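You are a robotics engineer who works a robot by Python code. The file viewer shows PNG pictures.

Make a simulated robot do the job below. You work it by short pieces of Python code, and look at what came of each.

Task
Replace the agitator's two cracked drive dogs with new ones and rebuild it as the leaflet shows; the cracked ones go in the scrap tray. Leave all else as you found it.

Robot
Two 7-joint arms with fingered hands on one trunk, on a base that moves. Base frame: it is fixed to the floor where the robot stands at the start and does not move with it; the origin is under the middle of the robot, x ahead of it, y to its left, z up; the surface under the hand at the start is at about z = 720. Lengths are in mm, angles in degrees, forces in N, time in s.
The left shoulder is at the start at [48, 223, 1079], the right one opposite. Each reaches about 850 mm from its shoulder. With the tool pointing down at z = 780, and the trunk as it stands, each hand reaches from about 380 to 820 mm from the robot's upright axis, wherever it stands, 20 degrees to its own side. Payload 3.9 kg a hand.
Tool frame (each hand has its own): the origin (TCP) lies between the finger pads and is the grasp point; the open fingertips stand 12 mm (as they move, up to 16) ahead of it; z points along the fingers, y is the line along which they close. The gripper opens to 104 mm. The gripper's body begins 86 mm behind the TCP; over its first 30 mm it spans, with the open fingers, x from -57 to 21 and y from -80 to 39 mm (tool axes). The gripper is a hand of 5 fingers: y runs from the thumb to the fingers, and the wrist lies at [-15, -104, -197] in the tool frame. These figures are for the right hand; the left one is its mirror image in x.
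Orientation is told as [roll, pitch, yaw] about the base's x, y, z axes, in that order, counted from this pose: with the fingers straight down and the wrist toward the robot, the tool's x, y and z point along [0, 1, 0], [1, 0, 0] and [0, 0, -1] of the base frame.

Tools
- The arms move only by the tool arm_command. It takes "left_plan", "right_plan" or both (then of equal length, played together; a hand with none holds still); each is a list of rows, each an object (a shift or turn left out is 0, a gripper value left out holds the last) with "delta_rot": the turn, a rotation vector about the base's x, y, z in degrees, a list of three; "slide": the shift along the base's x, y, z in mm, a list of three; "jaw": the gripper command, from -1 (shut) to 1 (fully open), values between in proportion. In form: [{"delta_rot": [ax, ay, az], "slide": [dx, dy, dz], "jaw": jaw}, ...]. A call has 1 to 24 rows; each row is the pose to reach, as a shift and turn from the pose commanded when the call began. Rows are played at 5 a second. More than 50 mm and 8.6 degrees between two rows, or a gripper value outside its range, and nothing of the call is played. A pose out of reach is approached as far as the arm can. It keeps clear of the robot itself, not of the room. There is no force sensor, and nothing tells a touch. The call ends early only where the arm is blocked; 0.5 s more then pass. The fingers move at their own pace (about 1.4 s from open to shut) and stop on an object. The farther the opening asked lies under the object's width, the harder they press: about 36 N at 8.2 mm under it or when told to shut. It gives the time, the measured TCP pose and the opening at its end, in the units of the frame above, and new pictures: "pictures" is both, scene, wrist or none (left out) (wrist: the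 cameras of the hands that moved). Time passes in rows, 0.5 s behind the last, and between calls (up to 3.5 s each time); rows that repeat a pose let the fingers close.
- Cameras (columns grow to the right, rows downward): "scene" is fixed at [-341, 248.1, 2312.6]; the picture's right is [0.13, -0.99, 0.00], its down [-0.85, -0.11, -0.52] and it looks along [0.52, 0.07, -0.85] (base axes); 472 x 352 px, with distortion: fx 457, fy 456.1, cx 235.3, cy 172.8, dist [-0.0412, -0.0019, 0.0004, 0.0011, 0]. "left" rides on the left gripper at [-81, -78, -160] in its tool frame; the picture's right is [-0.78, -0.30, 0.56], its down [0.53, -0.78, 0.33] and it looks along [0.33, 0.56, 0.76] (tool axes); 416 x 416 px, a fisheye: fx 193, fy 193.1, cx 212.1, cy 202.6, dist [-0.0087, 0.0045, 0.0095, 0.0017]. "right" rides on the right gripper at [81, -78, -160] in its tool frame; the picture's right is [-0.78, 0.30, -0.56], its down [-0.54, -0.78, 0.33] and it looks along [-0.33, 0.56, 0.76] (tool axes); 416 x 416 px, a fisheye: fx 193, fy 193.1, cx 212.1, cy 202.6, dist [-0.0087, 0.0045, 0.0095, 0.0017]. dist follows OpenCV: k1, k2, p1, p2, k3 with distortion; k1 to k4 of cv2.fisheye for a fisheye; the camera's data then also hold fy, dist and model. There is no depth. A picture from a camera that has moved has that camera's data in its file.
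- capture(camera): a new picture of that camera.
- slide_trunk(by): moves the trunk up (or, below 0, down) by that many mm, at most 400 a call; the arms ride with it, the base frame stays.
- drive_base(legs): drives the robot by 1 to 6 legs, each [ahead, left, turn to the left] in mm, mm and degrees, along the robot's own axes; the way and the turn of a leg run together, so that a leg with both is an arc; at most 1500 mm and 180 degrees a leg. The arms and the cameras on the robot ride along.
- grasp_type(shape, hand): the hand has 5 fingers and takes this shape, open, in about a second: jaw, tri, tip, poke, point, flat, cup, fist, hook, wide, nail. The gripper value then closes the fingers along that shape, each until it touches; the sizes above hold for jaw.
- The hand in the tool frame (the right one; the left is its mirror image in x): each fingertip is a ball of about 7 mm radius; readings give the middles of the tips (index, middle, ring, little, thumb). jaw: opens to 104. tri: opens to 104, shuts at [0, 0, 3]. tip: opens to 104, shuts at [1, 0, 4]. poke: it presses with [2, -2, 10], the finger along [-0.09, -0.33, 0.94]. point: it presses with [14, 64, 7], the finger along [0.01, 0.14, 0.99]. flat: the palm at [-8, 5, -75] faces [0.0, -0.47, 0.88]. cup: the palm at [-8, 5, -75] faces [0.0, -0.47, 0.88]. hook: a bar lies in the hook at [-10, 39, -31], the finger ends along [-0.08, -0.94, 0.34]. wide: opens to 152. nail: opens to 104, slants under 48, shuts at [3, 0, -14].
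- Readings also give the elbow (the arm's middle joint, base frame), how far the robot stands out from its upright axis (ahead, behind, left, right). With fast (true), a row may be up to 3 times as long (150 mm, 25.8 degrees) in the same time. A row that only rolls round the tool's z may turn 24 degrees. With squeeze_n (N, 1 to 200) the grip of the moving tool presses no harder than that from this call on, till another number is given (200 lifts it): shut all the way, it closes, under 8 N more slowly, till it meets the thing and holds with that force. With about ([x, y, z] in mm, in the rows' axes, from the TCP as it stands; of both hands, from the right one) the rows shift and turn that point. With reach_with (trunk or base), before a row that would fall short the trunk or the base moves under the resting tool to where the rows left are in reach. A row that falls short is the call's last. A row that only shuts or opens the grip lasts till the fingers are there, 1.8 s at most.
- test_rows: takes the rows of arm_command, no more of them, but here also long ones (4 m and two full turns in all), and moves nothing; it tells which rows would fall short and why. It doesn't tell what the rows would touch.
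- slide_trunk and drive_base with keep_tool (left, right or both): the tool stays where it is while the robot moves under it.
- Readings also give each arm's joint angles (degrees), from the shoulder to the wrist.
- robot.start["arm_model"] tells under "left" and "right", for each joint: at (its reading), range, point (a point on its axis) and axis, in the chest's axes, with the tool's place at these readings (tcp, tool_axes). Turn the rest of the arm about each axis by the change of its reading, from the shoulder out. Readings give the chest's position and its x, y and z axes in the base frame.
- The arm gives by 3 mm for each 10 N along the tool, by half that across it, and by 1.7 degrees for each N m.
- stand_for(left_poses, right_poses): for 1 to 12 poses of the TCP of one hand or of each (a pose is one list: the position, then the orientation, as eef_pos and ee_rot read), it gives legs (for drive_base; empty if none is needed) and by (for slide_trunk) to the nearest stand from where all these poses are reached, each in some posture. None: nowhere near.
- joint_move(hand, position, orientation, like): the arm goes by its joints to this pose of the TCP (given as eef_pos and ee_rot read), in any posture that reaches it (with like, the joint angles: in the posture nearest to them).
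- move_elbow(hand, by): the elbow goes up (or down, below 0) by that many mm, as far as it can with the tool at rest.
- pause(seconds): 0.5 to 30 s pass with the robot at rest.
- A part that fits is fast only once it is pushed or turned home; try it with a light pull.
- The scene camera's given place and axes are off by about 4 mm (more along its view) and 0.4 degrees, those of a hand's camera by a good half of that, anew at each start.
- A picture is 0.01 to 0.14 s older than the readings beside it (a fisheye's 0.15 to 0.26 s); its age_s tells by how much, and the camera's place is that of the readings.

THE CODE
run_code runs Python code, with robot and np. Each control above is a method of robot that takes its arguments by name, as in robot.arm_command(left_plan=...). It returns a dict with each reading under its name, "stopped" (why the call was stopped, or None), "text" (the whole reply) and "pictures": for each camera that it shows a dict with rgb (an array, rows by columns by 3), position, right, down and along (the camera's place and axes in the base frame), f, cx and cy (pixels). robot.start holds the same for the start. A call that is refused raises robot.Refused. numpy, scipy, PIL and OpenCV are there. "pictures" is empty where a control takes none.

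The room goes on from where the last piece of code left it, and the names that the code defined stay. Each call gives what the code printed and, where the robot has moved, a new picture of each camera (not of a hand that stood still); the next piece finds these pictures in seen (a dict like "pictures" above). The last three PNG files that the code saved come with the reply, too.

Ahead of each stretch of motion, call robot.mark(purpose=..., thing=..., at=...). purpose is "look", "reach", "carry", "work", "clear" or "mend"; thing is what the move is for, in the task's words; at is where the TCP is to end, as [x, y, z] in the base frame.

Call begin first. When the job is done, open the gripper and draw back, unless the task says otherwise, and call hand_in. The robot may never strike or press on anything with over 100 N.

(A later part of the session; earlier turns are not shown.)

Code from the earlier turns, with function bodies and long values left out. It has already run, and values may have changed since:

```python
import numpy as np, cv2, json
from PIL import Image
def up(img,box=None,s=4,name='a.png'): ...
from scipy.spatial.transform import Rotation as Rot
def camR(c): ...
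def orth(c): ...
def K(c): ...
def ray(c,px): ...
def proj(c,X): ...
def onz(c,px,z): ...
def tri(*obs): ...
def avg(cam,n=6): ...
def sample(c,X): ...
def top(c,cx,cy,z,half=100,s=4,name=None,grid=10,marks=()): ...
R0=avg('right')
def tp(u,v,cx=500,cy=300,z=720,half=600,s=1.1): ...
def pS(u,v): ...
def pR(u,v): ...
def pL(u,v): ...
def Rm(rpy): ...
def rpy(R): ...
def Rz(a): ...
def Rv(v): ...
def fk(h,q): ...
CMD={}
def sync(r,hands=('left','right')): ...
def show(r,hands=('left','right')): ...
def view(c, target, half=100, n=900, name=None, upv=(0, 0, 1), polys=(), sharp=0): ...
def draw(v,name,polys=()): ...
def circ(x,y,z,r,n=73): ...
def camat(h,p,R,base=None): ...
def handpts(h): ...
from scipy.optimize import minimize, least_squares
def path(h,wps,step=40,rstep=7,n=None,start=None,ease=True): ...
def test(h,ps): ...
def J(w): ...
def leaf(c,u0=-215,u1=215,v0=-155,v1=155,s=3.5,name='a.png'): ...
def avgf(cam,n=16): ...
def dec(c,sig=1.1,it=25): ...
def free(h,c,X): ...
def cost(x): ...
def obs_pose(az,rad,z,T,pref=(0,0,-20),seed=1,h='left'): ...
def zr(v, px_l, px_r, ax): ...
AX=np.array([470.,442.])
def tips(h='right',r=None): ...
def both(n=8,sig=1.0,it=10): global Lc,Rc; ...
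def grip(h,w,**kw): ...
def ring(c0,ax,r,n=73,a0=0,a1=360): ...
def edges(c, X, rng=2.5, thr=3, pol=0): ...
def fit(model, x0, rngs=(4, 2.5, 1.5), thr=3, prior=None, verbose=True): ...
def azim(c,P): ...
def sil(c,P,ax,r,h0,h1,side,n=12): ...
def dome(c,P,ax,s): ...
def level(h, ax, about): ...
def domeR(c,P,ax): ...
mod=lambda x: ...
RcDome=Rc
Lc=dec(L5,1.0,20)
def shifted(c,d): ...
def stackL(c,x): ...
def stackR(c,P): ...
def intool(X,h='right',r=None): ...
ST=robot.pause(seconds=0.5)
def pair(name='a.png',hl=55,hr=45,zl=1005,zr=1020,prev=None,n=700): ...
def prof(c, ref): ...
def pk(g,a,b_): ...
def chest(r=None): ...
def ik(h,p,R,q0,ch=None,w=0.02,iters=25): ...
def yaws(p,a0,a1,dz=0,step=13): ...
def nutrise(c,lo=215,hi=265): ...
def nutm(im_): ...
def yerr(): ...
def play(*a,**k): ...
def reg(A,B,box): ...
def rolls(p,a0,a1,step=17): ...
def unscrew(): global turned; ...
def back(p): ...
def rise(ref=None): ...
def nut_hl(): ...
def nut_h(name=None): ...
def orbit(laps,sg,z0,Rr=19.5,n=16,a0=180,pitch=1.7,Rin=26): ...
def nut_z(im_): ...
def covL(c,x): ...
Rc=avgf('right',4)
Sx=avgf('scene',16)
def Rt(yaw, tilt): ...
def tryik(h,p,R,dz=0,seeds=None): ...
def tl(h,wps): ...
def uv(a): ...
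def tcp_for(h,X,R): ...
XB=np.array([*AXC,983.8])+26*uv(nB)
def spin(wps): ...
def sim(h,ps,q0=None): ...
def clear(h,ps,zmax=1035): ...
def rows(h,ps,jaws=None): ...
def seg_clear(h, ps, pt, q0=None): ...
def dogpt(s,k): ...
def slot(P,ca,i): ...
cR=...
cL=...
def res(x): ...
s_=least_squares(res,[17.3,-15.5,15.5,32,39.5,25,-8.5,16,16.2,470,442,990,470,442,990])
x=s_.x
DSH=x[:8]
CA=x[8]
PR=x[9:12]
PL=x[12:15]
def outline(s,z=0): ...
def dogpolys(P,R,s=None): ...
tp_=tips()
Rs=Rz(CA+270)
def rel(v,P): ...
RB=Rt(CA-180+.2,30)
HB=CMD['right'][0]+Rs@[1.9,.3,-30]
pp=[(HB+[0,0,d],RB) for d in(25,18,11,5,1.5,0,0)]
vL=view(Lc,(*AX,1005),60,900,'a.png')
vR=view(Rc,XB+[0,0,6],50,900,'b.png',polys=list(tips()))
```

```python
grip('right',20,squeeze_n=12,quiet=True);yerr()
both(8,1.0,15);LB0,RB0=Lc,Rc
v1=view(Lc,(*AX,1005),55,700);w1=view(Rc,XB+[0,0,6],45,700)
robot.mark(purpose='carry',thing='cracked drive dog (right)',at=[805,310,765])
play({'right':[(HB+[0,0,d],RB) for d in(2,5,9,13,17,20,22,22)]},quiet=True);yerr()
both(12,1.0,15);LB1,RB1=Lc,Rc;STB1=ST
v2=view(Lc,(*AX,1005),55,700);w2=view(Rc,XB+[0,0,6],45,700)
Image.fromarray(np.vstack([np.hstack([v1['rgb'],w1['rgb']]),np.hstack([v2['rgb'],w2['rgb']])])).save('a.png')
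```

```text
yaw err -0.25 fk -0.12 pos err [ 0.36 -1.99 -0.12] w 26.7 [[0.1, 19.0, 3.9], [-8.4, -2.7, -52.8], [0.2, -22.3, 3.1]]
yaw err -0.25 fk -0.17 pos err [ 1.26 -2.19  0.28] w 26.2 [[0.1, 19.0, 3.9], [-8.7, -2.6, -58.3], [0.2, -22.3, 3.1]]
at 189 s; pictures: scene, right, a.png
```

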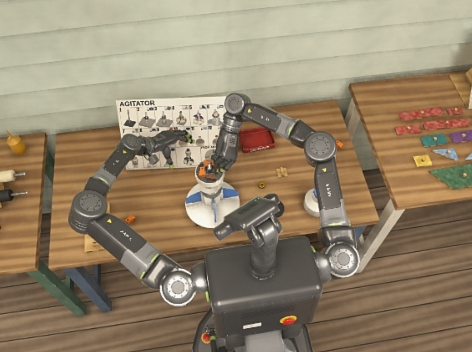

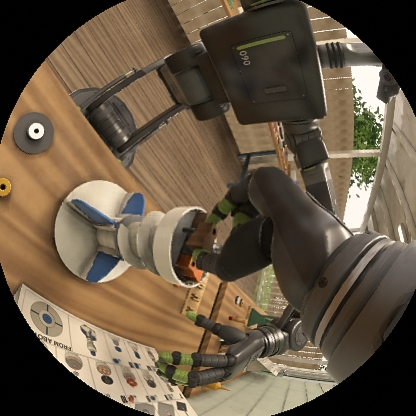

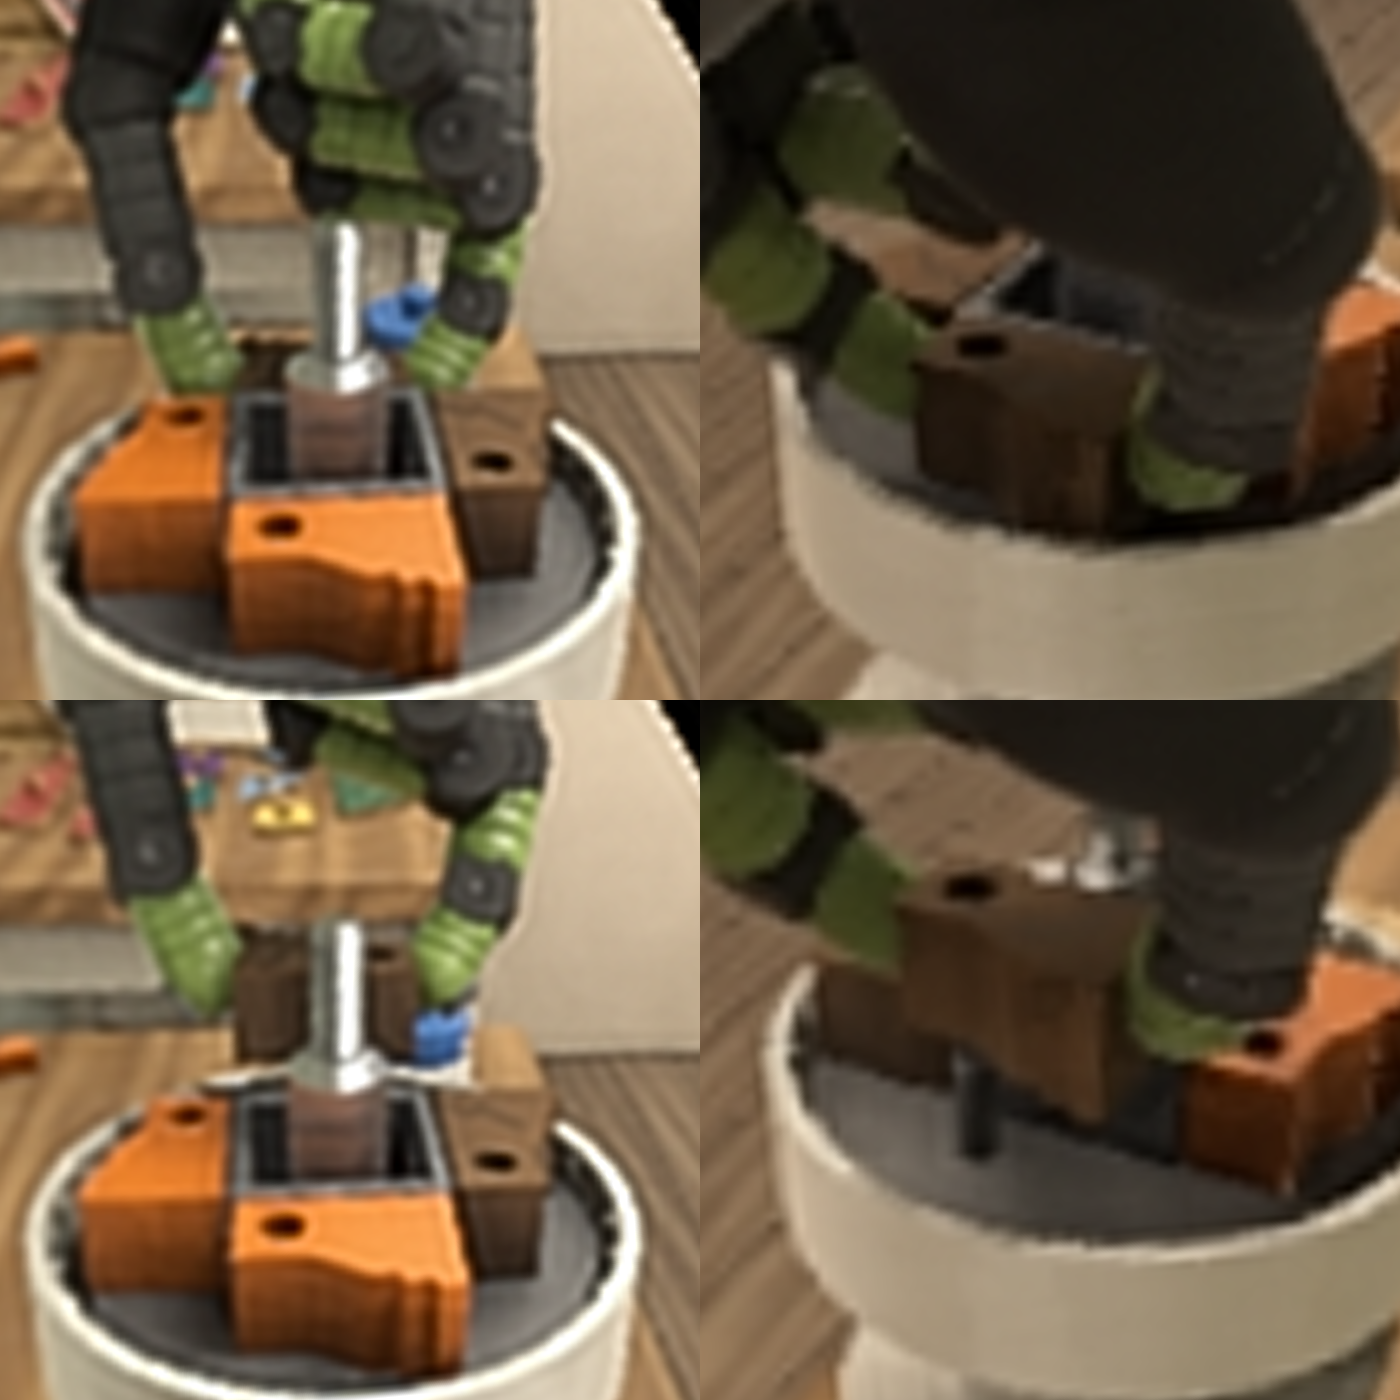

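```python
Image.fromarray(np.hstack([top(c,810,312,748,100,3,None,20) for c in(Sx,R0,RcDome)])).save('a.png')
yA=CA-270
TR1=np.array([795,330,742.])
p0=CMD['right'][0]
ppT=spin([(p0,CA-180+.2,30),(p0+[3,-12,25],CA-180,30),((580,345,1030),-200,35),((750,325,880),-240,44),(TR1+[-3,0,45],-245,45),(TR1+[0,0,0],-245,45)])
test('right',ppT)
for (q,e,er,el),(p_,_) in list(zip(sim('right',ppT),ppT))[::3]: print(p_.round(),q.round(),round(e,1),round(er,1),el.round())
print((TR1+handpts('right')@ppT[-1][1].T).round())
```

```text
every row is in reach
right fingertips at the last pose, as now bent (base frame): [[790.0, 346.0, 740.0], [764.0, 311.0, 791.0], [771.0, 312.0, 807.0], [777.0, 313.0, 819.0], [807.0, 309.0, 741.0]]
[ 478.  409. 1024.] [ 113.    7. -103.   57.  -24.   96.   41.] 0.0 0.0 [ 461.   92. 1193.]
[ 509.  374. 1035.] [ 114.   16. -102.   63.  -25.   91.   46.] 0.0 0.0 [ 468.   38. 1196.]
[ 569.  348. 1031.] [ 113.   27. -102.   70.  -28.   75.   58.] 0.0 0.0 [ 469.  -26. 1188.]
[644. 334. 996.] [ 109.   33. -102.   72.  -35.   58.   65.] 0.0 0.0 [ 470.  -54. 1162.]
[728. 326. 910.] [  98.   32. -102.   66.  -42.   39.   68.] 0.0 0.0 [ 477.  -47. 1109.]
[784. 329. 819.] [ 85.  23. -95.  45. -42.  36.  59.] 0.0 0.0 [ 477.    3. 1042.]
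[795. 330. 742.] [ 76.  11. -86.  20. -39.  43.  41.] 0.0 0.0 [459.  68. 991.]
[[768. 390. 732.]
 [781. 396. 743.]
 [789. 400. 758.]
 [791. 397. 788.]
 [828. 273. 736.]
 [723. 378. 753.]
 [775. 402. 811.]
 [699. 328. 796.]
 [752. 353. 854.]
 [749. 220. 796.]
 [802. 245. 854.]
 [674. 187. 798.]
 [658. 180. 781.]
 [758. 198. 931.]
 [687. 165. 853.]
 [765. 151. 866.]
 [678. 220. 915.]]
at 189 s; pictures: scene, a.png
```

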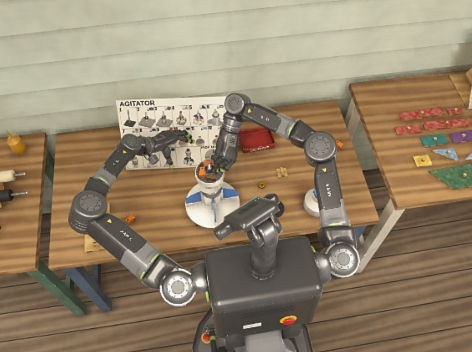

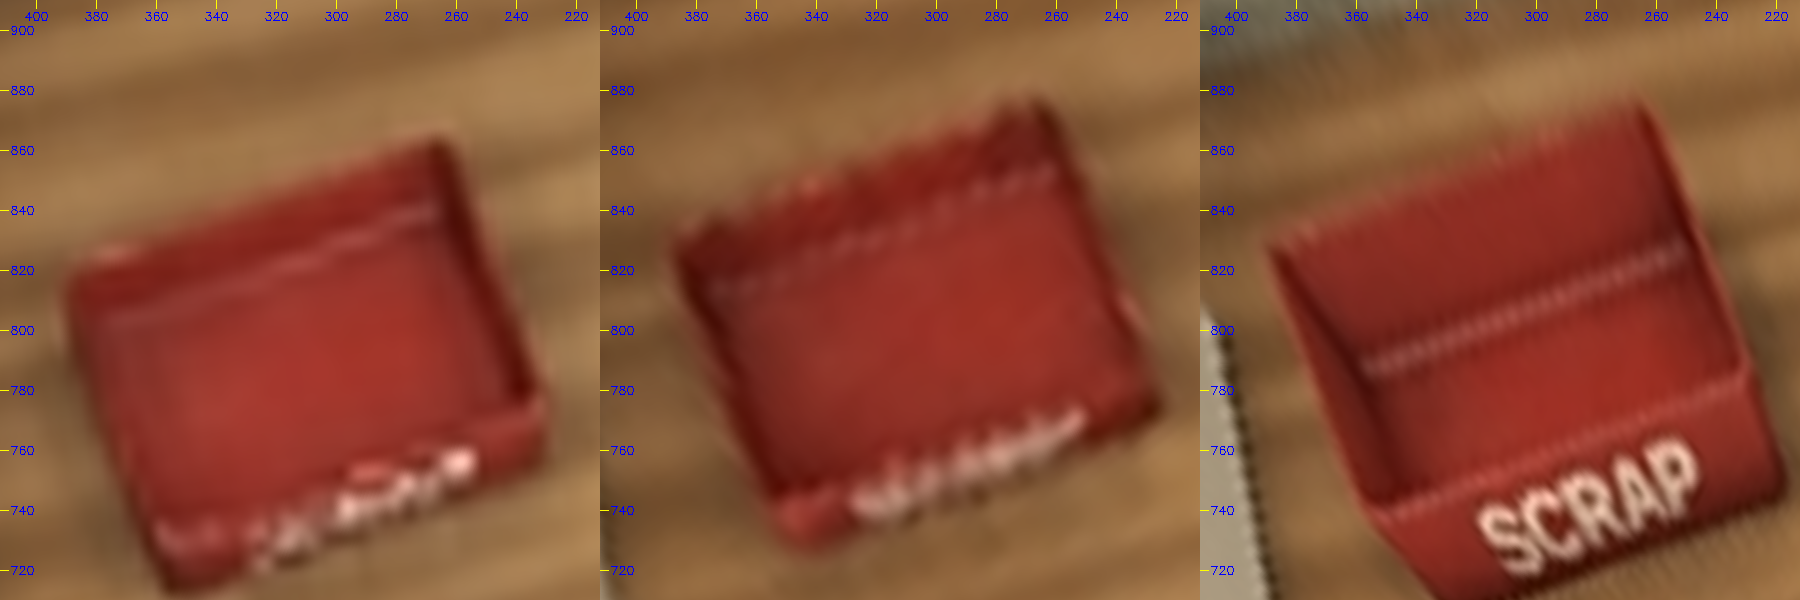

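```python
TR1=np.array([804,322,744.])
ppT=spin([(p0,CA-180+.2,30),(p0+[3,-12,25],CA-180,30),((580,345,1030),-200,35),((755,320,880),-242,44),(TR1+[-3,0,45],-249,46),(TR1+[0,0,0],-250,46)])
t=robot.test_rows(right_plan=rows('right',ppT))['text'] if len(ppT)<=24 else 'long';print(len(ppT),t)
if 'every row' in t:
    play({'right':ppT});Rc=avgf('right',4);view(Rc,TR1,90,900,'a.png')
```

```text
19 every row is in reach
right fingertips at the last pose, as now bent (base frame): [[801.0, 339.0, 742.0], [771.0, 306.0, 792.0], [778.0, 306.0, 809.0], [784.0, 306.0, 820.0], [814.0, 300.0, 743.0]]
right [805.4, 319.5, 745.8] [-46.0, 0.2, 109.9] w 26.2 q [79.2, 14.7, -101.0, 28.3, -23.5, 33.1, 42.4] el [465.9, 46.5, 1003.1]
t 193.3 stopped None base [47.8, 221.0, 17.2] chest [50.7, 220.6, 1104.7]
 err [ 1.4 -2.5  1.8] [-0.19 -0.07 -0.1 ]
at 193 s; pictures: scene, right, a.png
```

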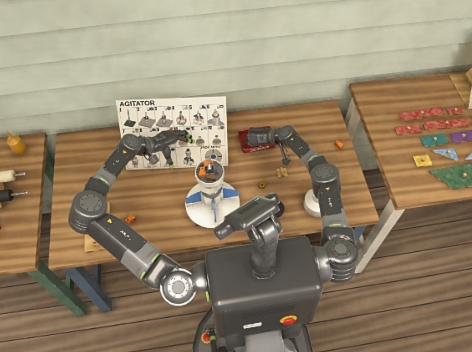

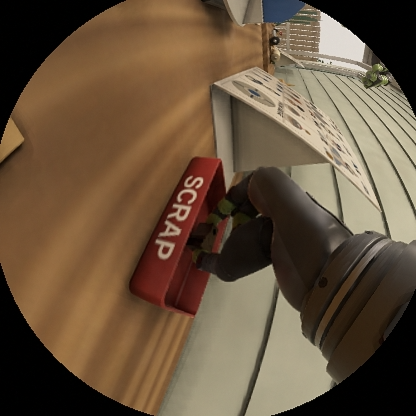

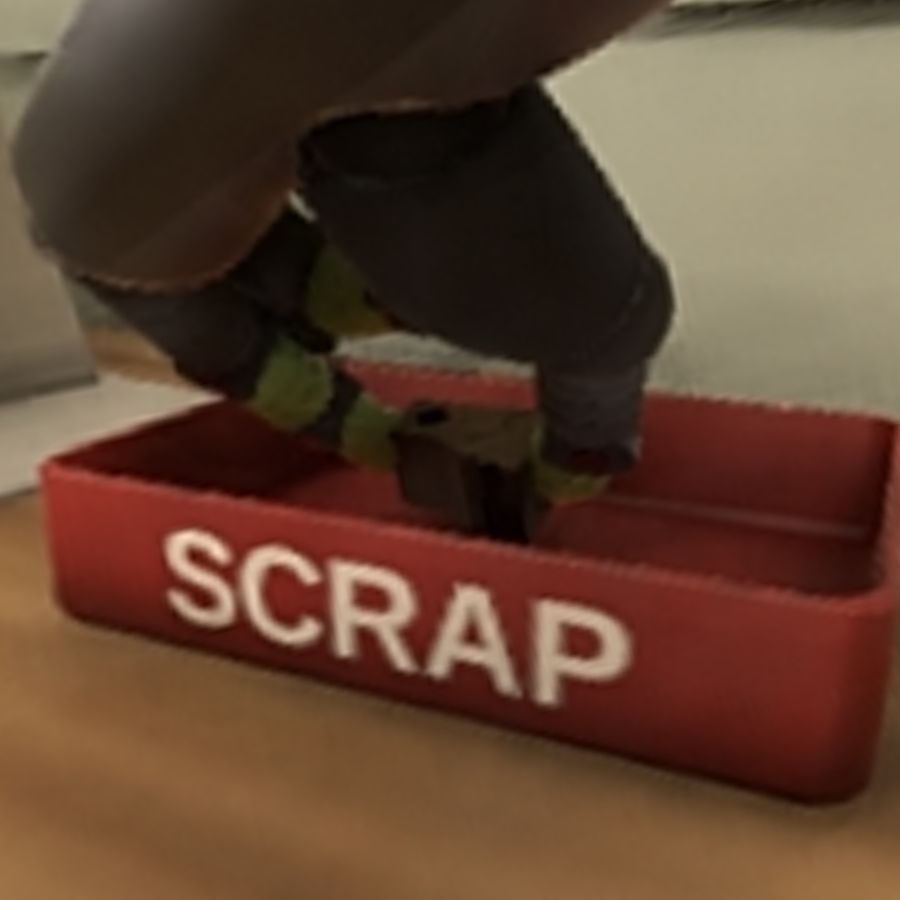

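```python
RTr=CMD['right'][1];TR1=TR1+[0,0,-3.5]
play({'right':[(TR1,RTr)]},quiet=True)
robot.mark(purpose='clear',thing='cracked drive dog (right)',at=[800,318,800])
play({'right':[(TR1,RTr)]*2},{'right':J(42)},quiet=True)
Rc=avgf('right',4);v1=view(Rc,TR1,90,600)
RD=Rt(56,30);zD=HB[2]-972.0+718.3;print(HB,zD)
HD=tcp_for('right',(820,-40,0),RD);HD[2]=zD
pp=spin([(TR1,-250,46),(TR1+[-10,-4,55],-250,46),((785,200,840),-270,40),((805,10,820),-298,32),(HD+[0,0,42],-304,30)])
test('right',pp)
robot.mark(purpose='reach',thing='new drive dog (far right)',at=list(map(float,HD)))
play({'right':pp+pp[-1:]},{'right':J(48)})
Rc=avgf('right',6);RD1=Rc;vR=view(Rc,(820,-40,740),50,900,'b.png',polys=list(tips()));Image.fromarray(v1['rgb']).save('a.png')
```

```text
[477.04 414.59 988.82] 735.1212812921101
every row is in reach
right fingertips at the last pose, as now bent (base frame): [[837.0, -19.0, 774.0], [804.0, -36.0, 824.0], [811.0, -44.0, 839.0], [816.0, -49.0, 850.0], [805.0, -66.0, 775.0]]
right [820.3, -41.7, 777.9] [-29.9, 0.1, 56.2] w 45.4 q [99.8, 50.8, -130.4, 60.3, -57.0, 13.6, 124.3] el [431.9, -153.3, 1106.4]
t 200.2 stopped None base [47.8, 221.0, 17.2] chest [50.3, 218.6, 1106.6]
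 err [ 1.27 -2.35  0.78] [-0.03  0.14  0.2 ]
at 200 s; pictures: scene, right, b.png, a.png
```

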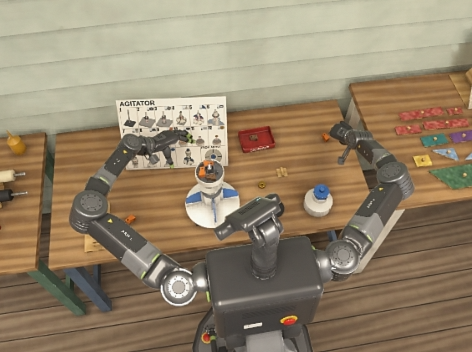

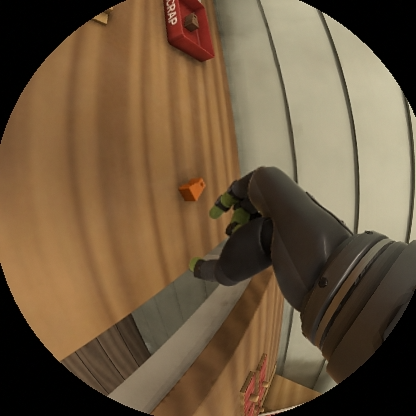

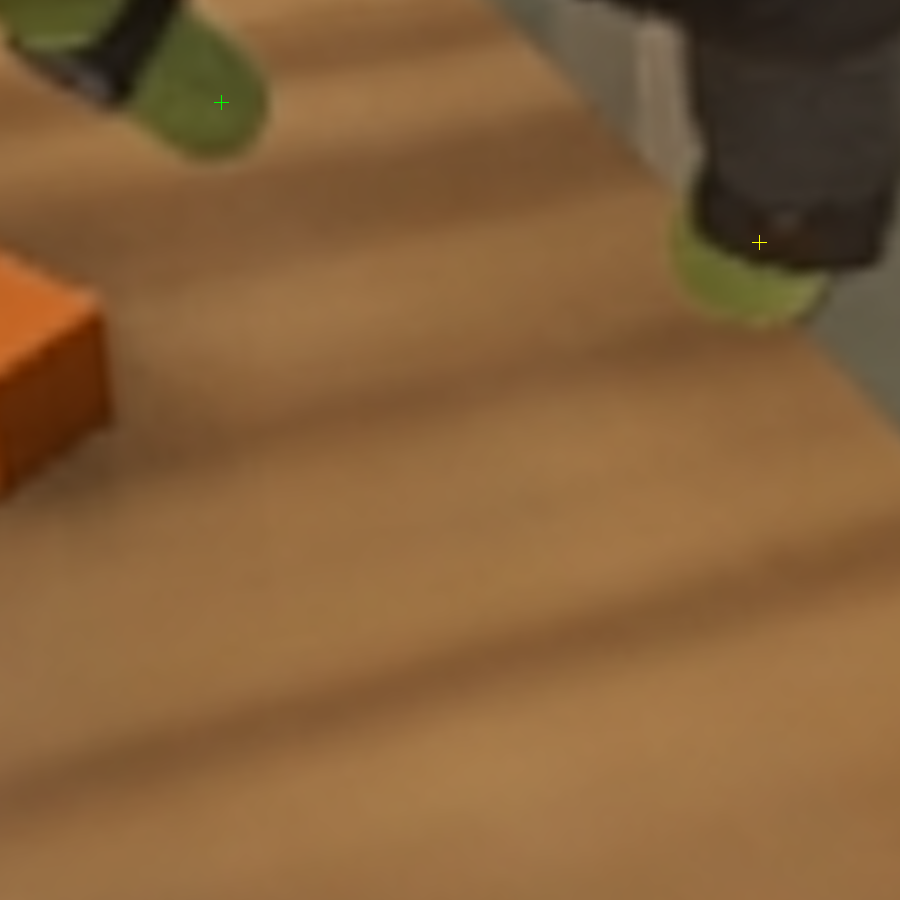

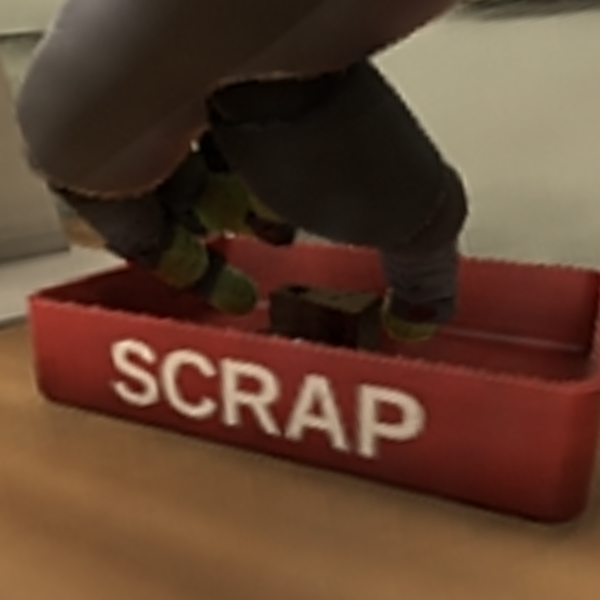

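```python
X=onz(Rc,(193,189),730);print(X)
Sy=avgf('scene',8)
vR=view(Rc,X,35,800,'a.png')
Image.fromarray(np.hstack([top(c,810,-10,736,90,3.5,None,20) for c in(Sx,Sy)])).save('b.png')
print(ST['text'])
for (q,e,er,el),(p_,R_) in zip(sim('right',pp,[79.2,14.7,-101.0,28.3,-23.5,33.1,42.4]),pp): print(p_.round(),q.round(),(p_+handpts('right')@R_.T)[:,2].min().round())
```

```text
[859.06  16.07 730.  ]
clock: 200.2
left_eef_pos: [552.6, 559.1, 944.0]
left_ee_rot: [-17.1, -18.3, -32.3]
left_gripper_width: 103.6
left_shape: jaw
left_fingertips: [[-6.4, 57.8, 2.8], [11.0, 59.1, 4.0], [27.6, 59.8, 0.5], [42.7, 56.5, -19.2], [0.1, -58.6, 2.0]]
left_joint angles: [-63.0, 133.7, 52.2, 79.6, -9.9, 38.7, 120.3]
left_elbow: [168.6, 724.9, 1175.7]
right_eef_pos: [820.3, -41.7, 777.9]
right_ee_rot: [-29.9, 0.1, 56.2]
right_gripper_width: 45.4
right_shape: tip
right_fingertips: [[0.0, 30.8, 4.3], [-9.0, -3.5, -46.6], [-24.3, -7.4, -54.6], [-37.2, -8.6, -62.3], [-0.4, -30.4, 3.0]]
right_joint angles: [99.8, 50.8, -130.4, 60.3, -57.0, 13.6, 124.3]
right_elbow: [431.9, -153.3, 1106.4]
right joints allow a turn about the tool's z of: [0.0, -40.0]
trunk travel left (down, up): [-222.0, 169.0]
robot x, y, heading: [47.8, 221.0, 17.2]
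stands out: [699.0, 405.0, 525.0, 543.0]
chest position: [50.3, 218.6, 1106.6]
chest axes: [[0.95, 0.2938, -0.1056], [-0.2954, 0.9554, 0.0005], [0.101, 0.0307, 0.9944]]
[801. 322. 755.] [  80.   16. -102.   33.  -25.   31.   46.] 746.0
[795. 319. 790.] [  86.   22. -105.   44.  -29.   27.   54.] 780.0
[791. 304. 812.] [  90.   26. -109.   53.  -31.   23.   61.] 802.0
[787. 266. 829.] [  97.   31. -118.   63.  -35.   17.   75.] 819.0
[785. 220. 839.] [ 105.   35. -129.   71.  -37.   11.   89.] 829.0
[785. 181. 840.] [ 110.   36. -137.   74.  -39.    7.   97.] 830.0
[788. 142. 838.] [ 114.   38. -143.   76.  -39.    5.  104.] 828.0
[791. 102. 835.] [ 116.   40. -146.   77.  -41.    4.  111.] 825.0
[796.  63. 830.] [ 117.   42. -146.   76.  -45.    4.  119.] 820.0
[802.  27. 824.] [ 116.   45. -146.   73.  -53.    6.  128.] 814.0
[808.  -5. 813.] [ 112.   48. -145.   70.  -58.    9.  132.] 803.0
[816. -31. 787.] [ 104.   50. -135.   64.  -61.   12.  130.] 777.0
[819. -39. 777.] [  99.   51. -129.   61.  -63.   13.  130.] 767.0
at 200 s; pictures: a.png, b.png
```

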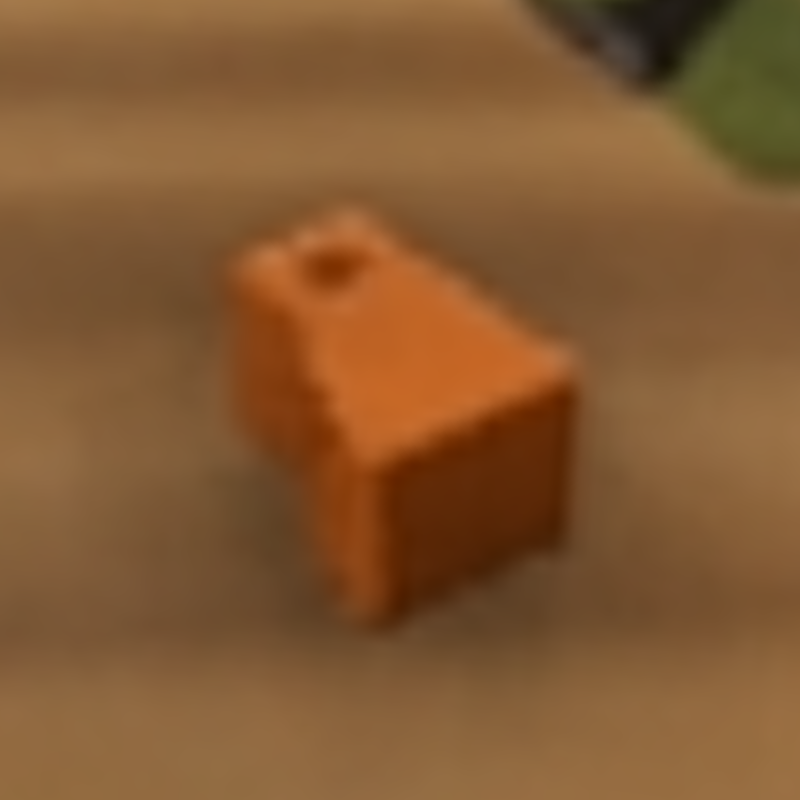

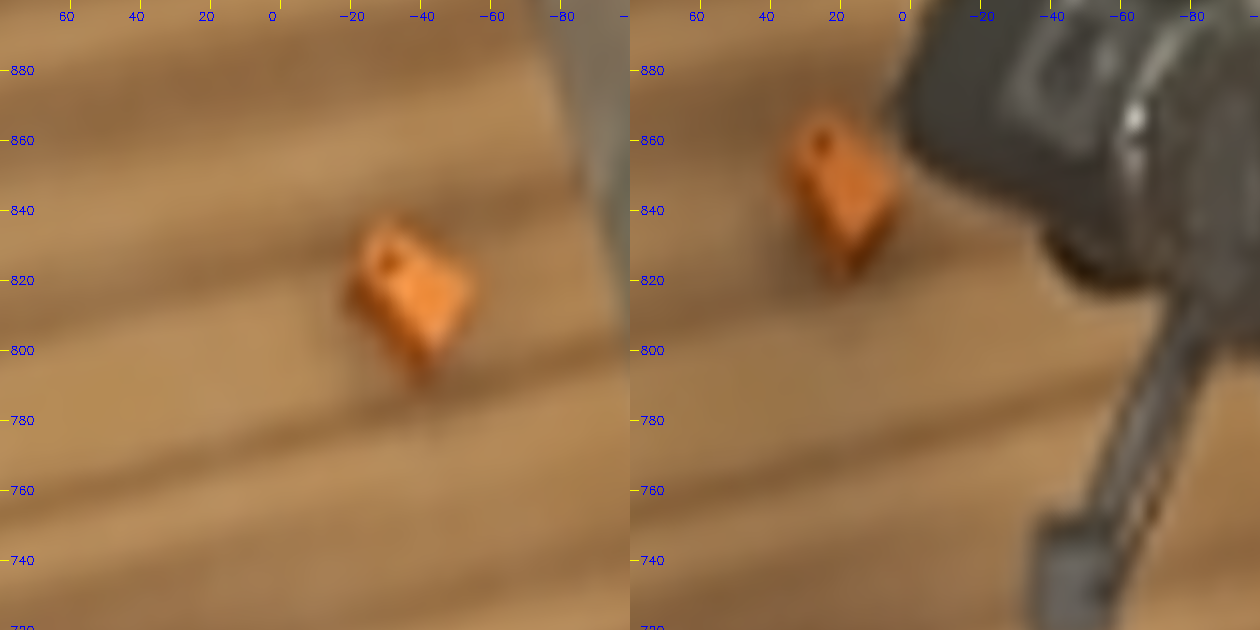

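```python
def dogfit(obs,x0,free=(0,1,3),w=None):
    # obs: list of (view, key, u, v); pose x = hole-frame origin xyz, azimuth of n, two tilts
    x0=np.array(x0,float)
    def R_(x): return Rz(x[3])@Rv([x[4],x[5],0])
    def res(y):
        x=x0.copy();x[list(free)]=y
        return np.concatenate([(proj(v,x[:3]+R_(x)@(dogpt(DSH,k)-DC))-[u,w_])*np.linalg.norm(v['position']-x[:3])/v['f'] for v,k,u,w_ in obs])
    s=least_squares(res,x0[list(free)]);x=x0.copy();x[list(free)]=s.x;print('dog',x,'rms mm',np.sqrt((s.fun**2).mean()).round(2));return x,R_(x)
DC=np.array([26.3,0,0])   # point on the top face over the pinch line
def dpolys(x,R): return dogpolys(x[:3]-R@DC,R)+[x[:3]+(outline(DSH,-DSH[7])-DC)@R.T]
ob=[(vR,'hole',333,266),(vR,'no',228,265),(vR,'ni',352,203),(vR,'wi',578,358),(vR,'wo',378,470),(vR,'wob',382,632),(vR,'wib',564,541),(vR,'nob',236,418)]
xd,Rd=dogfit(ob,[859,16,736.7,131,0,0]);xd2,_=dogfit(ob,[859,16,736.7,131,0,0],free=(0,1,2,3))
draw(vR,'a.png',dpolys(xd,Rd))
# teach picture: the old dog in the grip, still seated
w0=view(RB0,XB+[0,0,6],45,700);w1=view(RB1,XB+[0,0,28],35,800,'b.png')
for yw in(xd[3]-90,):
    for tl_ in(30,):
        R_=Rt(yw,tl_);P_=tcp_for('right',xd[:3]-[0,0,5.5],R_)
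        print(tryik('right',P_,R_,seeds=[ST['right_joint angles'],[79,53,-92,54,-77,28,126],[70,53,-70,54,-90,40,126]]))
        tl('right',[(P_+[0,0,42],R_),(P_,R_)])
```

```text
dog [860.76  17.89 736.7  138.45   0.     0.  ] rms mm 0.6
dog [855.16  16.76 740.76 138.16   0.     0.  ] rms mm 0.51
[([86, 36, -116, 42, -83, 17, 151], [464, -77, 1045]), ([76, 38, -88, 42, -104, 26, 150], [452, -88, 1010]), ([69, 37, -68, 42, -115, 31, 146], [444, -85, 985])]
every row is in reach
at 200 s; pictures: scene, a.png, b.png
```

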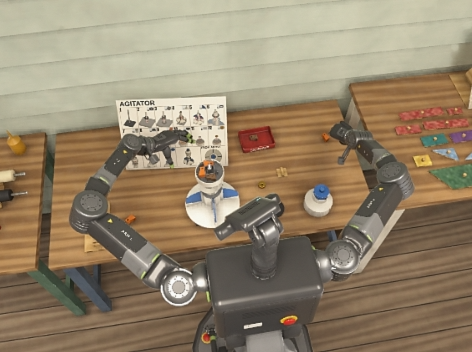

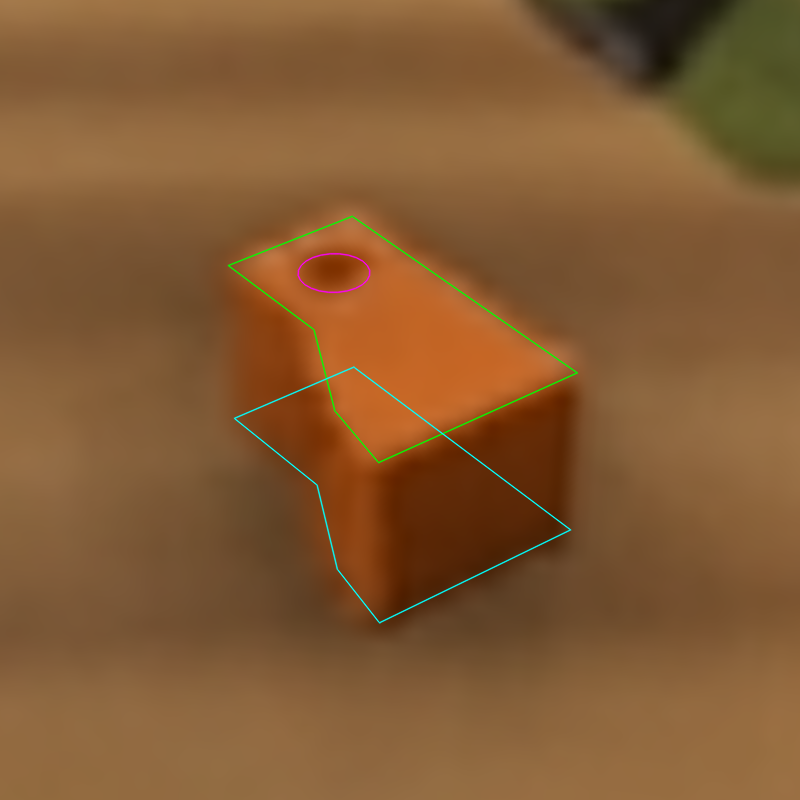

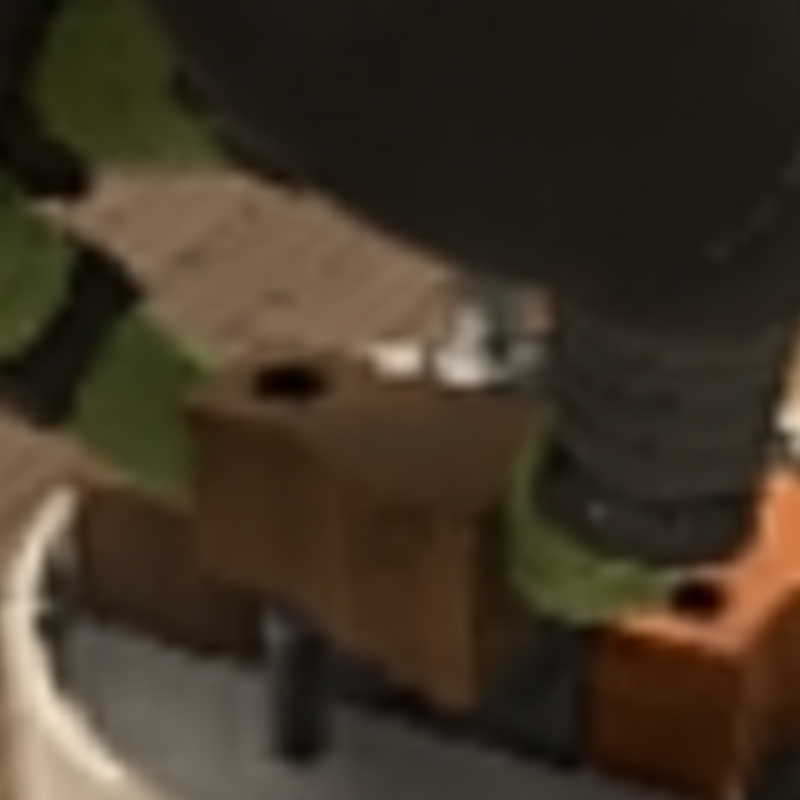

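```python
ob0=[(w1,'hole',290,384),(w1,'no',192,407),(w1,'wo',478,520),(w1,'wob',472,708),(w1,'nob',198,562)]
pB1=np.array(STB1['right_eef_pos']);RB1_=Rm(STB1['right_ee_rot'])
zt=pB1[2]-3.2*np.cos(np.radians(30))-.25+5.5
xo,Ro_=dogfit(ob0,[476,414,zt,287.5,0,0]);dogfit(ob0,[476,414,zt,287.5,0,0],free=(0,1,2,3,4))
DT=(xo[:3]-pB1)@RB1_;DRt=RB1_.T@Ro_;print('old dog in tool',DT,Rot.from_matrix(RB1_.T@Rt(CA-180+.2,30)).as_rotvec(degrees=True))
r=robot.move_elbow(hand='right',by=-80);ST=r;show(r,['right'])
RD=Rt(xd[3]-90,30)
bias=np.array([.8,-2.2,.9])
HD=xd[:3]-RD@DT-bias;print(HD,zD)
HD[2]=(HD[2]+zD)/2
pp=path('right',[(CMD['right'][0]*[1,1,0]*.3+HD*[.7,.7,1]+[0,0,45],RD),(HD+[0,0,30],RD)],step=22)
play({'right':pp+pp[-1:]})
Rc=avgf('right',6);RD2=Rc;vR2=view(Rc,xd[:3]+[0,0,4],45,900,'a.png',polys=dpolys(xd,Rd)[:2])
```

```text
dog [ 478.39  412.13 1013.58  286.27    0.      0.  ] rms mm 0.5
dog [ 477.41  412.92 1012.8   285.58    1.67    0.  ] rms mm 0.39
old dog in tool [-0.99  0.   -2.29] [ 0.05 -0.2  -0.32]
right [820.8, -41.4, 777.7] [-29.9, 0.1, 56.2] w 45.4 q [71.4, 54.7, -75.0, 60.2, -98.4, 32.2, 134.6] el [407.2, -171.6, 1020.3]
t 202.2 stopped None base [47.8, 221.0, 17.2] chest [50.3, 218.5, 1106.5]
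[860.17  19.89 733.32] 735.1212812921101
right [860.4, 17.8, 766.9] [-29.8, -0.1, 48.8] w 45.4 q [74.9, 40.0, -77.0, 45.5, -109.9, 32.4, 148.7] el [445.4, -94.9, 1012.3]
t 203.8 stopped None base [47.8, 221.0, 17.2] chest [50.4, 218.9, 1106.6]
 err [ 0.23 -2.09  2.68] [0.21 0.08 0.36]
at 204 s; pictures: scene, right, a.png
```

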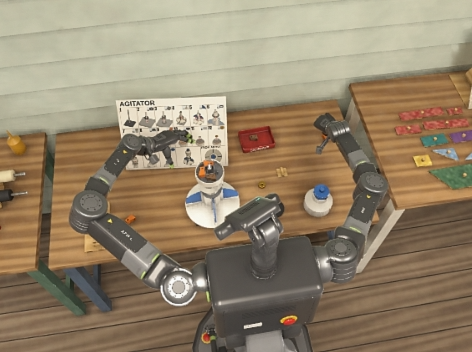

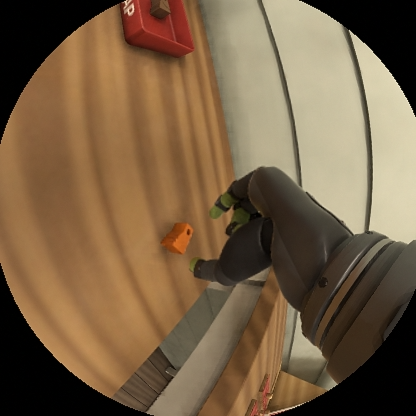

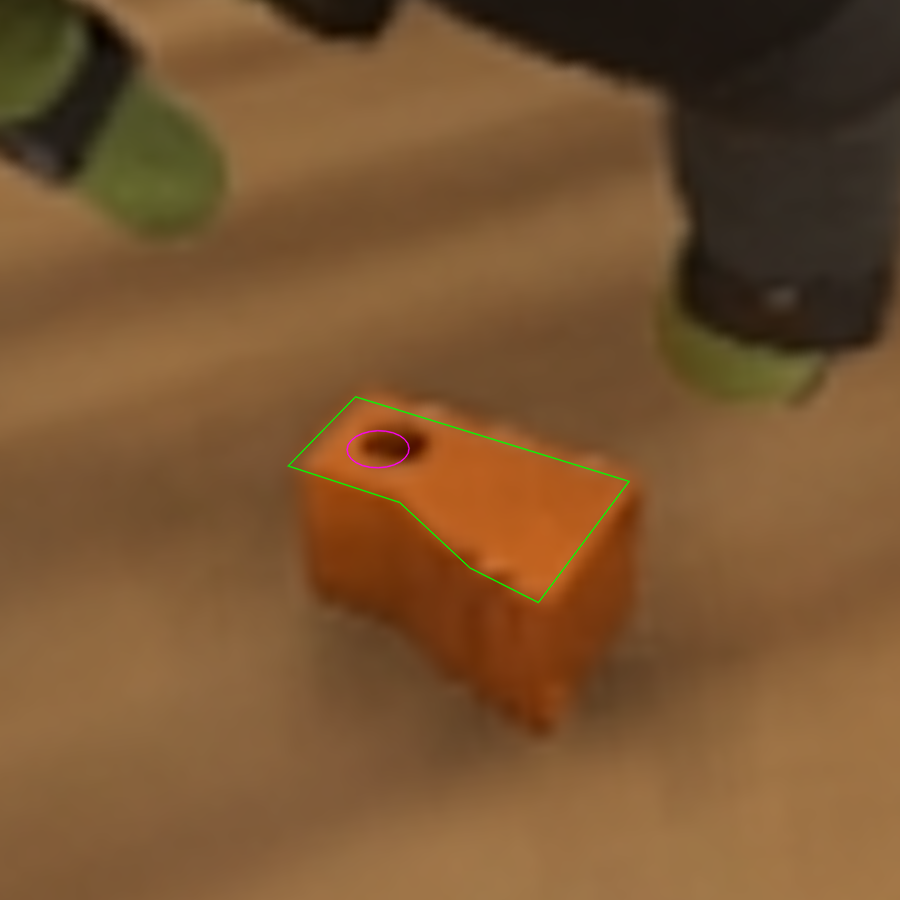

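```python
ob2=[(vR2,'hole',394,445),(vR2,'no',296,465),(vR2,'ni',366,391),(vR2,'wi',642,482),(vR2,'wo',548,598),(vR2,'wob',546,733),(vR2,'nob',315,595),(vR2,'wib',637,612)]
dogfit(ob+ob2,xd,free=(0,1,2,3));dogfit(ob2,xd,free=(0,1,2,3))
x2,R2_=dogfit(ob2,[861,18,737.7,138,0,0])
pr=np.array(ST['right_eef_pos']);Rr=Rm(ST['right_ee_rot'])
dyaw=x2[3]-90-rpy(Rr)[2];RD=Rz(dyaw)@CMD['right'][1]
HD=CMD['right'][0]+(x2[:3]-Rz(dyaw)@Rr@DT-pr);print(dyaw,HD)
pp=[(HD+[0,0,d],RD) for d in(25,17,9,3.5,.8,0)]
play({'right':pp+pp[-1:]},{'right':J(43)})
Rc=avgf('right',6);v=view(Rc,x2[:3]+[0,0,-1],45,700);Image.fromarray(np.hstack([v['rgb'],w0['rgb']])).save('a.png')
```

```text
dog [857.71  17.25 738.97 137.96   0.     0.  ] rms mm 0.46
dog [858.93  16.93 737.97 137.65   0.     0.  ] rms mm 0.36
dog [859.25  16.85 737.7  137.67   0.     0.  ] rms mm 0.36
-1.1254245652420565 [859.24  18.76 732.54]
right [860.4, 18.0, 733.7] [-29.6, -0.1, 47.5] w 43.9 q [72.2, 37.4, -76.7, 40.9, -109.8, 29.0, 148.1] el [446.0, -85.1, 999.3]
t 205.4 stopped None base [47.8, 221.0, 17.2] chest [50.4, 219.0, 1106.6]
 err [ 1.16 -0.76  1.16] [0.34 0.23 0.18]
at 205 s; pictures: scene, right, a.png
```

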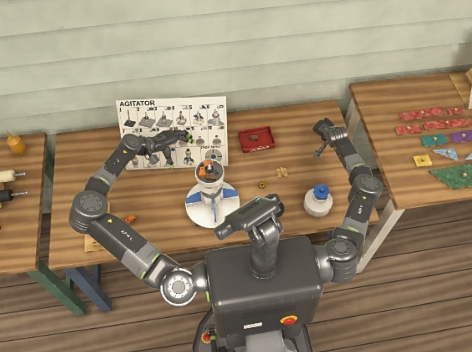

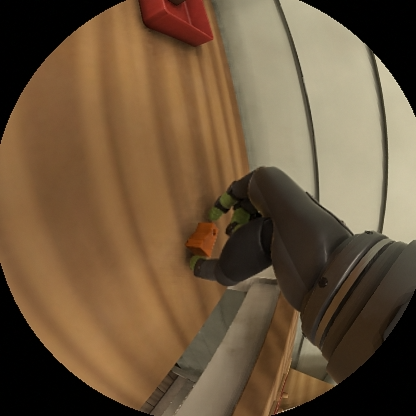

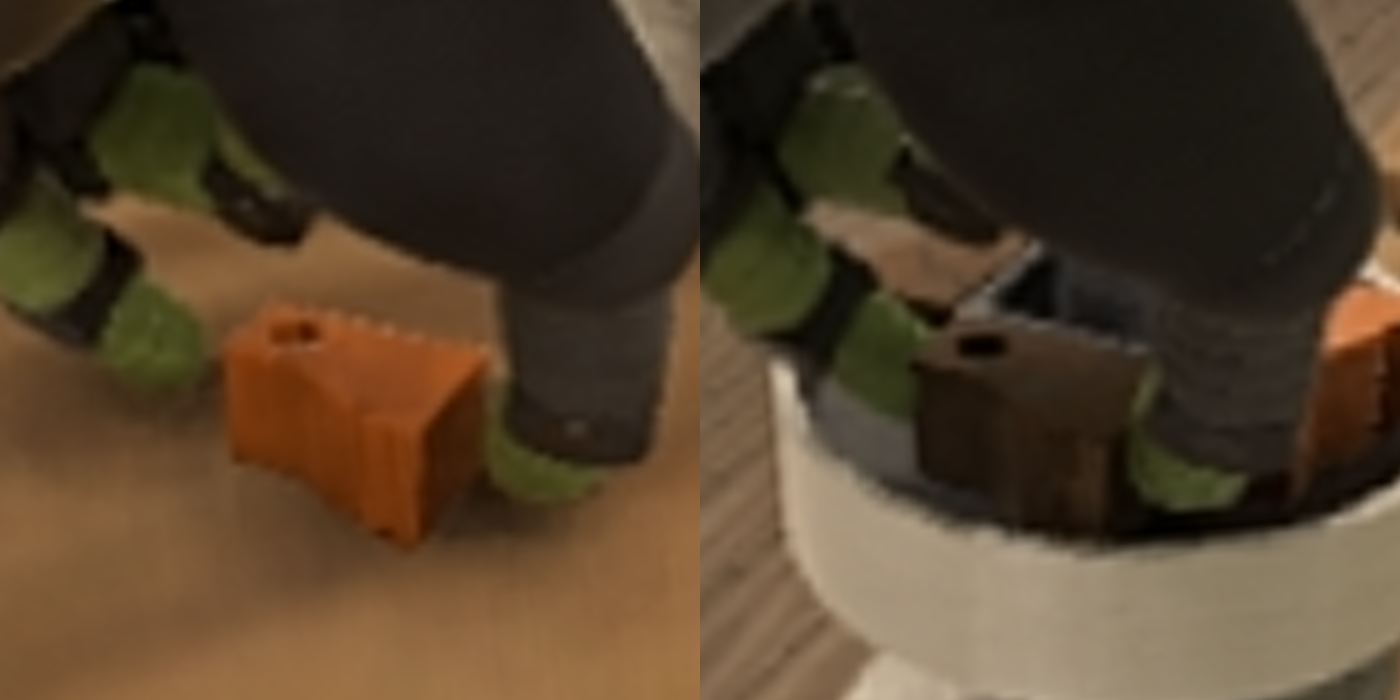

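```python
def inhand(c,n=700,half=32):
    v=dict(RB1);v['rgb']=c['rgb'];return view(v,xo[:3]+[0,0,-6],half,n)
a_=inhand(RB1);b_=inhand(Rc)
pl=dpolys(xo,Ro_)
Image.fromarray(np.hstack([draw(a_,None,pl),draw(b_,None,pl)])).save('a.png')
```

```text
at 205 s; pictures: a.png
```

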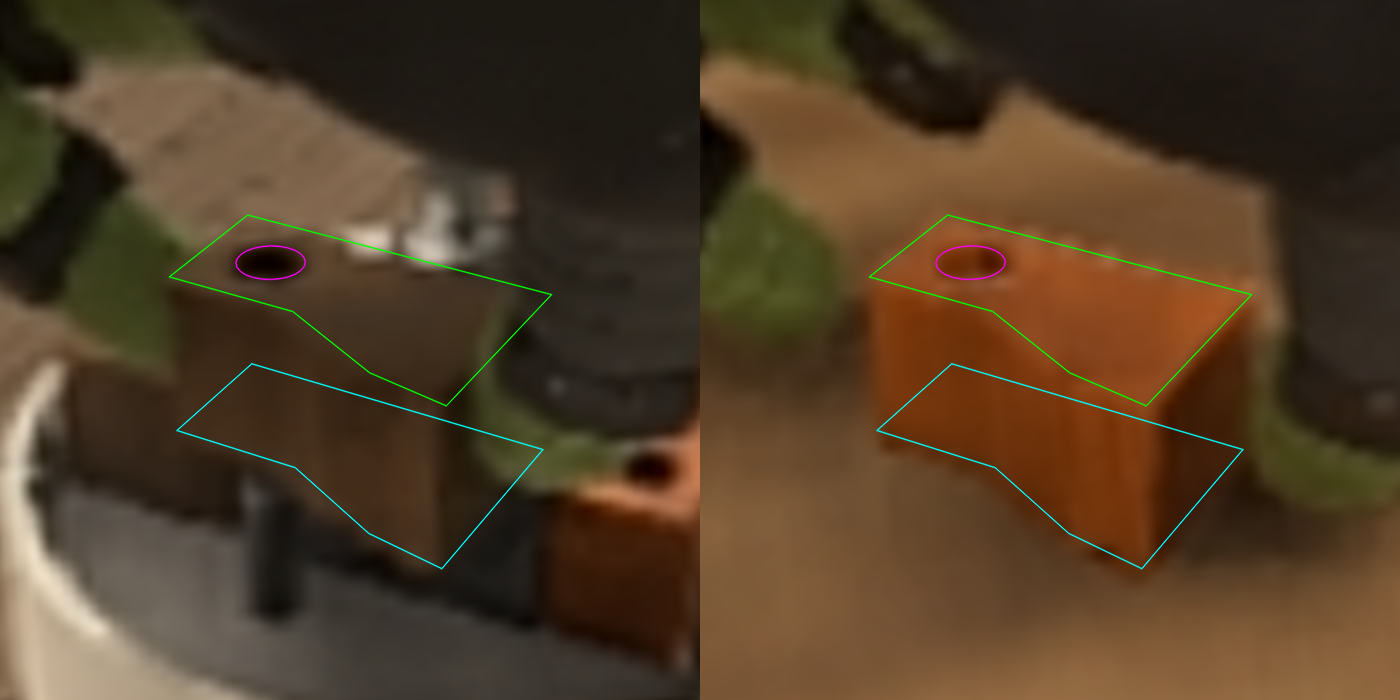

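```python
grip('right',20,squeeze_n=12,quiet=True);yerr()
Rg=avgf('right',4)
robot.mark(purpose='carry',thing='new drive dog (far right)',at=list(map(float,HB)))
yD=rpy(RD)[2]-360
play({'right':[(HD+[0,0,d],RD) for d in(4,12,24,34)]},quiet=True);yerr()
Rc=avgf('right',6)
Image.fromarray(np.hstack([draw(inhand(Rg),None,pl),draw(inhand(Rc),None,pl)])).save('a.png')
yB=CA-180+.2
pp=spin([(CMD['right'][0],yD,30),((800,50,830),yD+28,26),((680,170,950),-235,25),((540,300,1045),-180,29),(HB+[4,-14,52],yB,30),(HB+[0,0,27],yB,30)])
test('right',pp)
for (q,e,er,el),(p_,R_) in list(zip(sim('right',pp),pp))[::2]: print(p_.round(),q.round(),round(e,1),el.round())
```

```text
yaw err 0.18 fk 0.19 pos err [ 1.66 -1.76  0.96] w 32.4 [[0.0, 19.7, 3.2], [-7.9, -4.0, -50.2], [-0.3, -22.8, 1.9]]
yaw err 0.18 fk 0.14 pos err [ 0.96 -3.36 -0.24] w 31.0 [[0.0, 19.7, 3.2], [-8.1, -1.9, -58.4], [-0.3, -22.8, 1.9]]
every row is in reach
right fingertips at the last pose, as now bent (base frame): [[458.0, 408.0, 1014.0], [486.0, 392.0, 1072.0], [486.0, 404.0, 1085.0], [483.0, 411.0, 1096.0], [498.0, 420.0, 1015.0]]
[854.  21. 772.] [  74.   42.  -75.   50. -112.   34.  150.] 0.0 [ 444. -109. 1011.]
[823.  35. 805.] [ 74.  48. -71.  59. -95.  40. 128.] 0.0 [ 432. -141. 1022.]
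[789.  58. 841.] [ 75.  52. -68.  65. -84.  50. 112.] 0.0 [ 424. -158. 1032.]
[753.  93. 880.] [ 78.  52. -66.  70. -77.  60. 101.] 0.0 [ 425. -160. 1043.]
[714. 134. 919.] [ 82.  50. -65.  73. -72.  70.  94.] 0.0 [ 435. -149. 1054.]
[676. 174. 954.] [ 86.  46. -65.  73. -67.  79.  87.] 0.0 [ 447. -129. 1067.]
[637. 207. 989.] [ 90.  42. -66.  73. -61.  88.  80.] 0.0 [ 460. -105. 1083.]
[ 598.  240. 1022.] [ 95.  37. -68.  71. -55.  95.  73.] 0.0 [ 470.  -76. 1104.]
[ 558.  279. 1043.] [ 99.  30. -72.  70. -48. 100.  65.] 0.0 [ 478.  -39. 1124.]
[ 512.  341. 1044.] [102.  19. -77.  65. -43. 103.  56.] 0.0 [ 481.   24. 1141.]
[ 479.  408. 1032.] [104.   7. -83.  56. -40. 103.  49.] 0.0 [ 470.   93. 1151.]
at 208 s; pictures: scene, right, a.png
```

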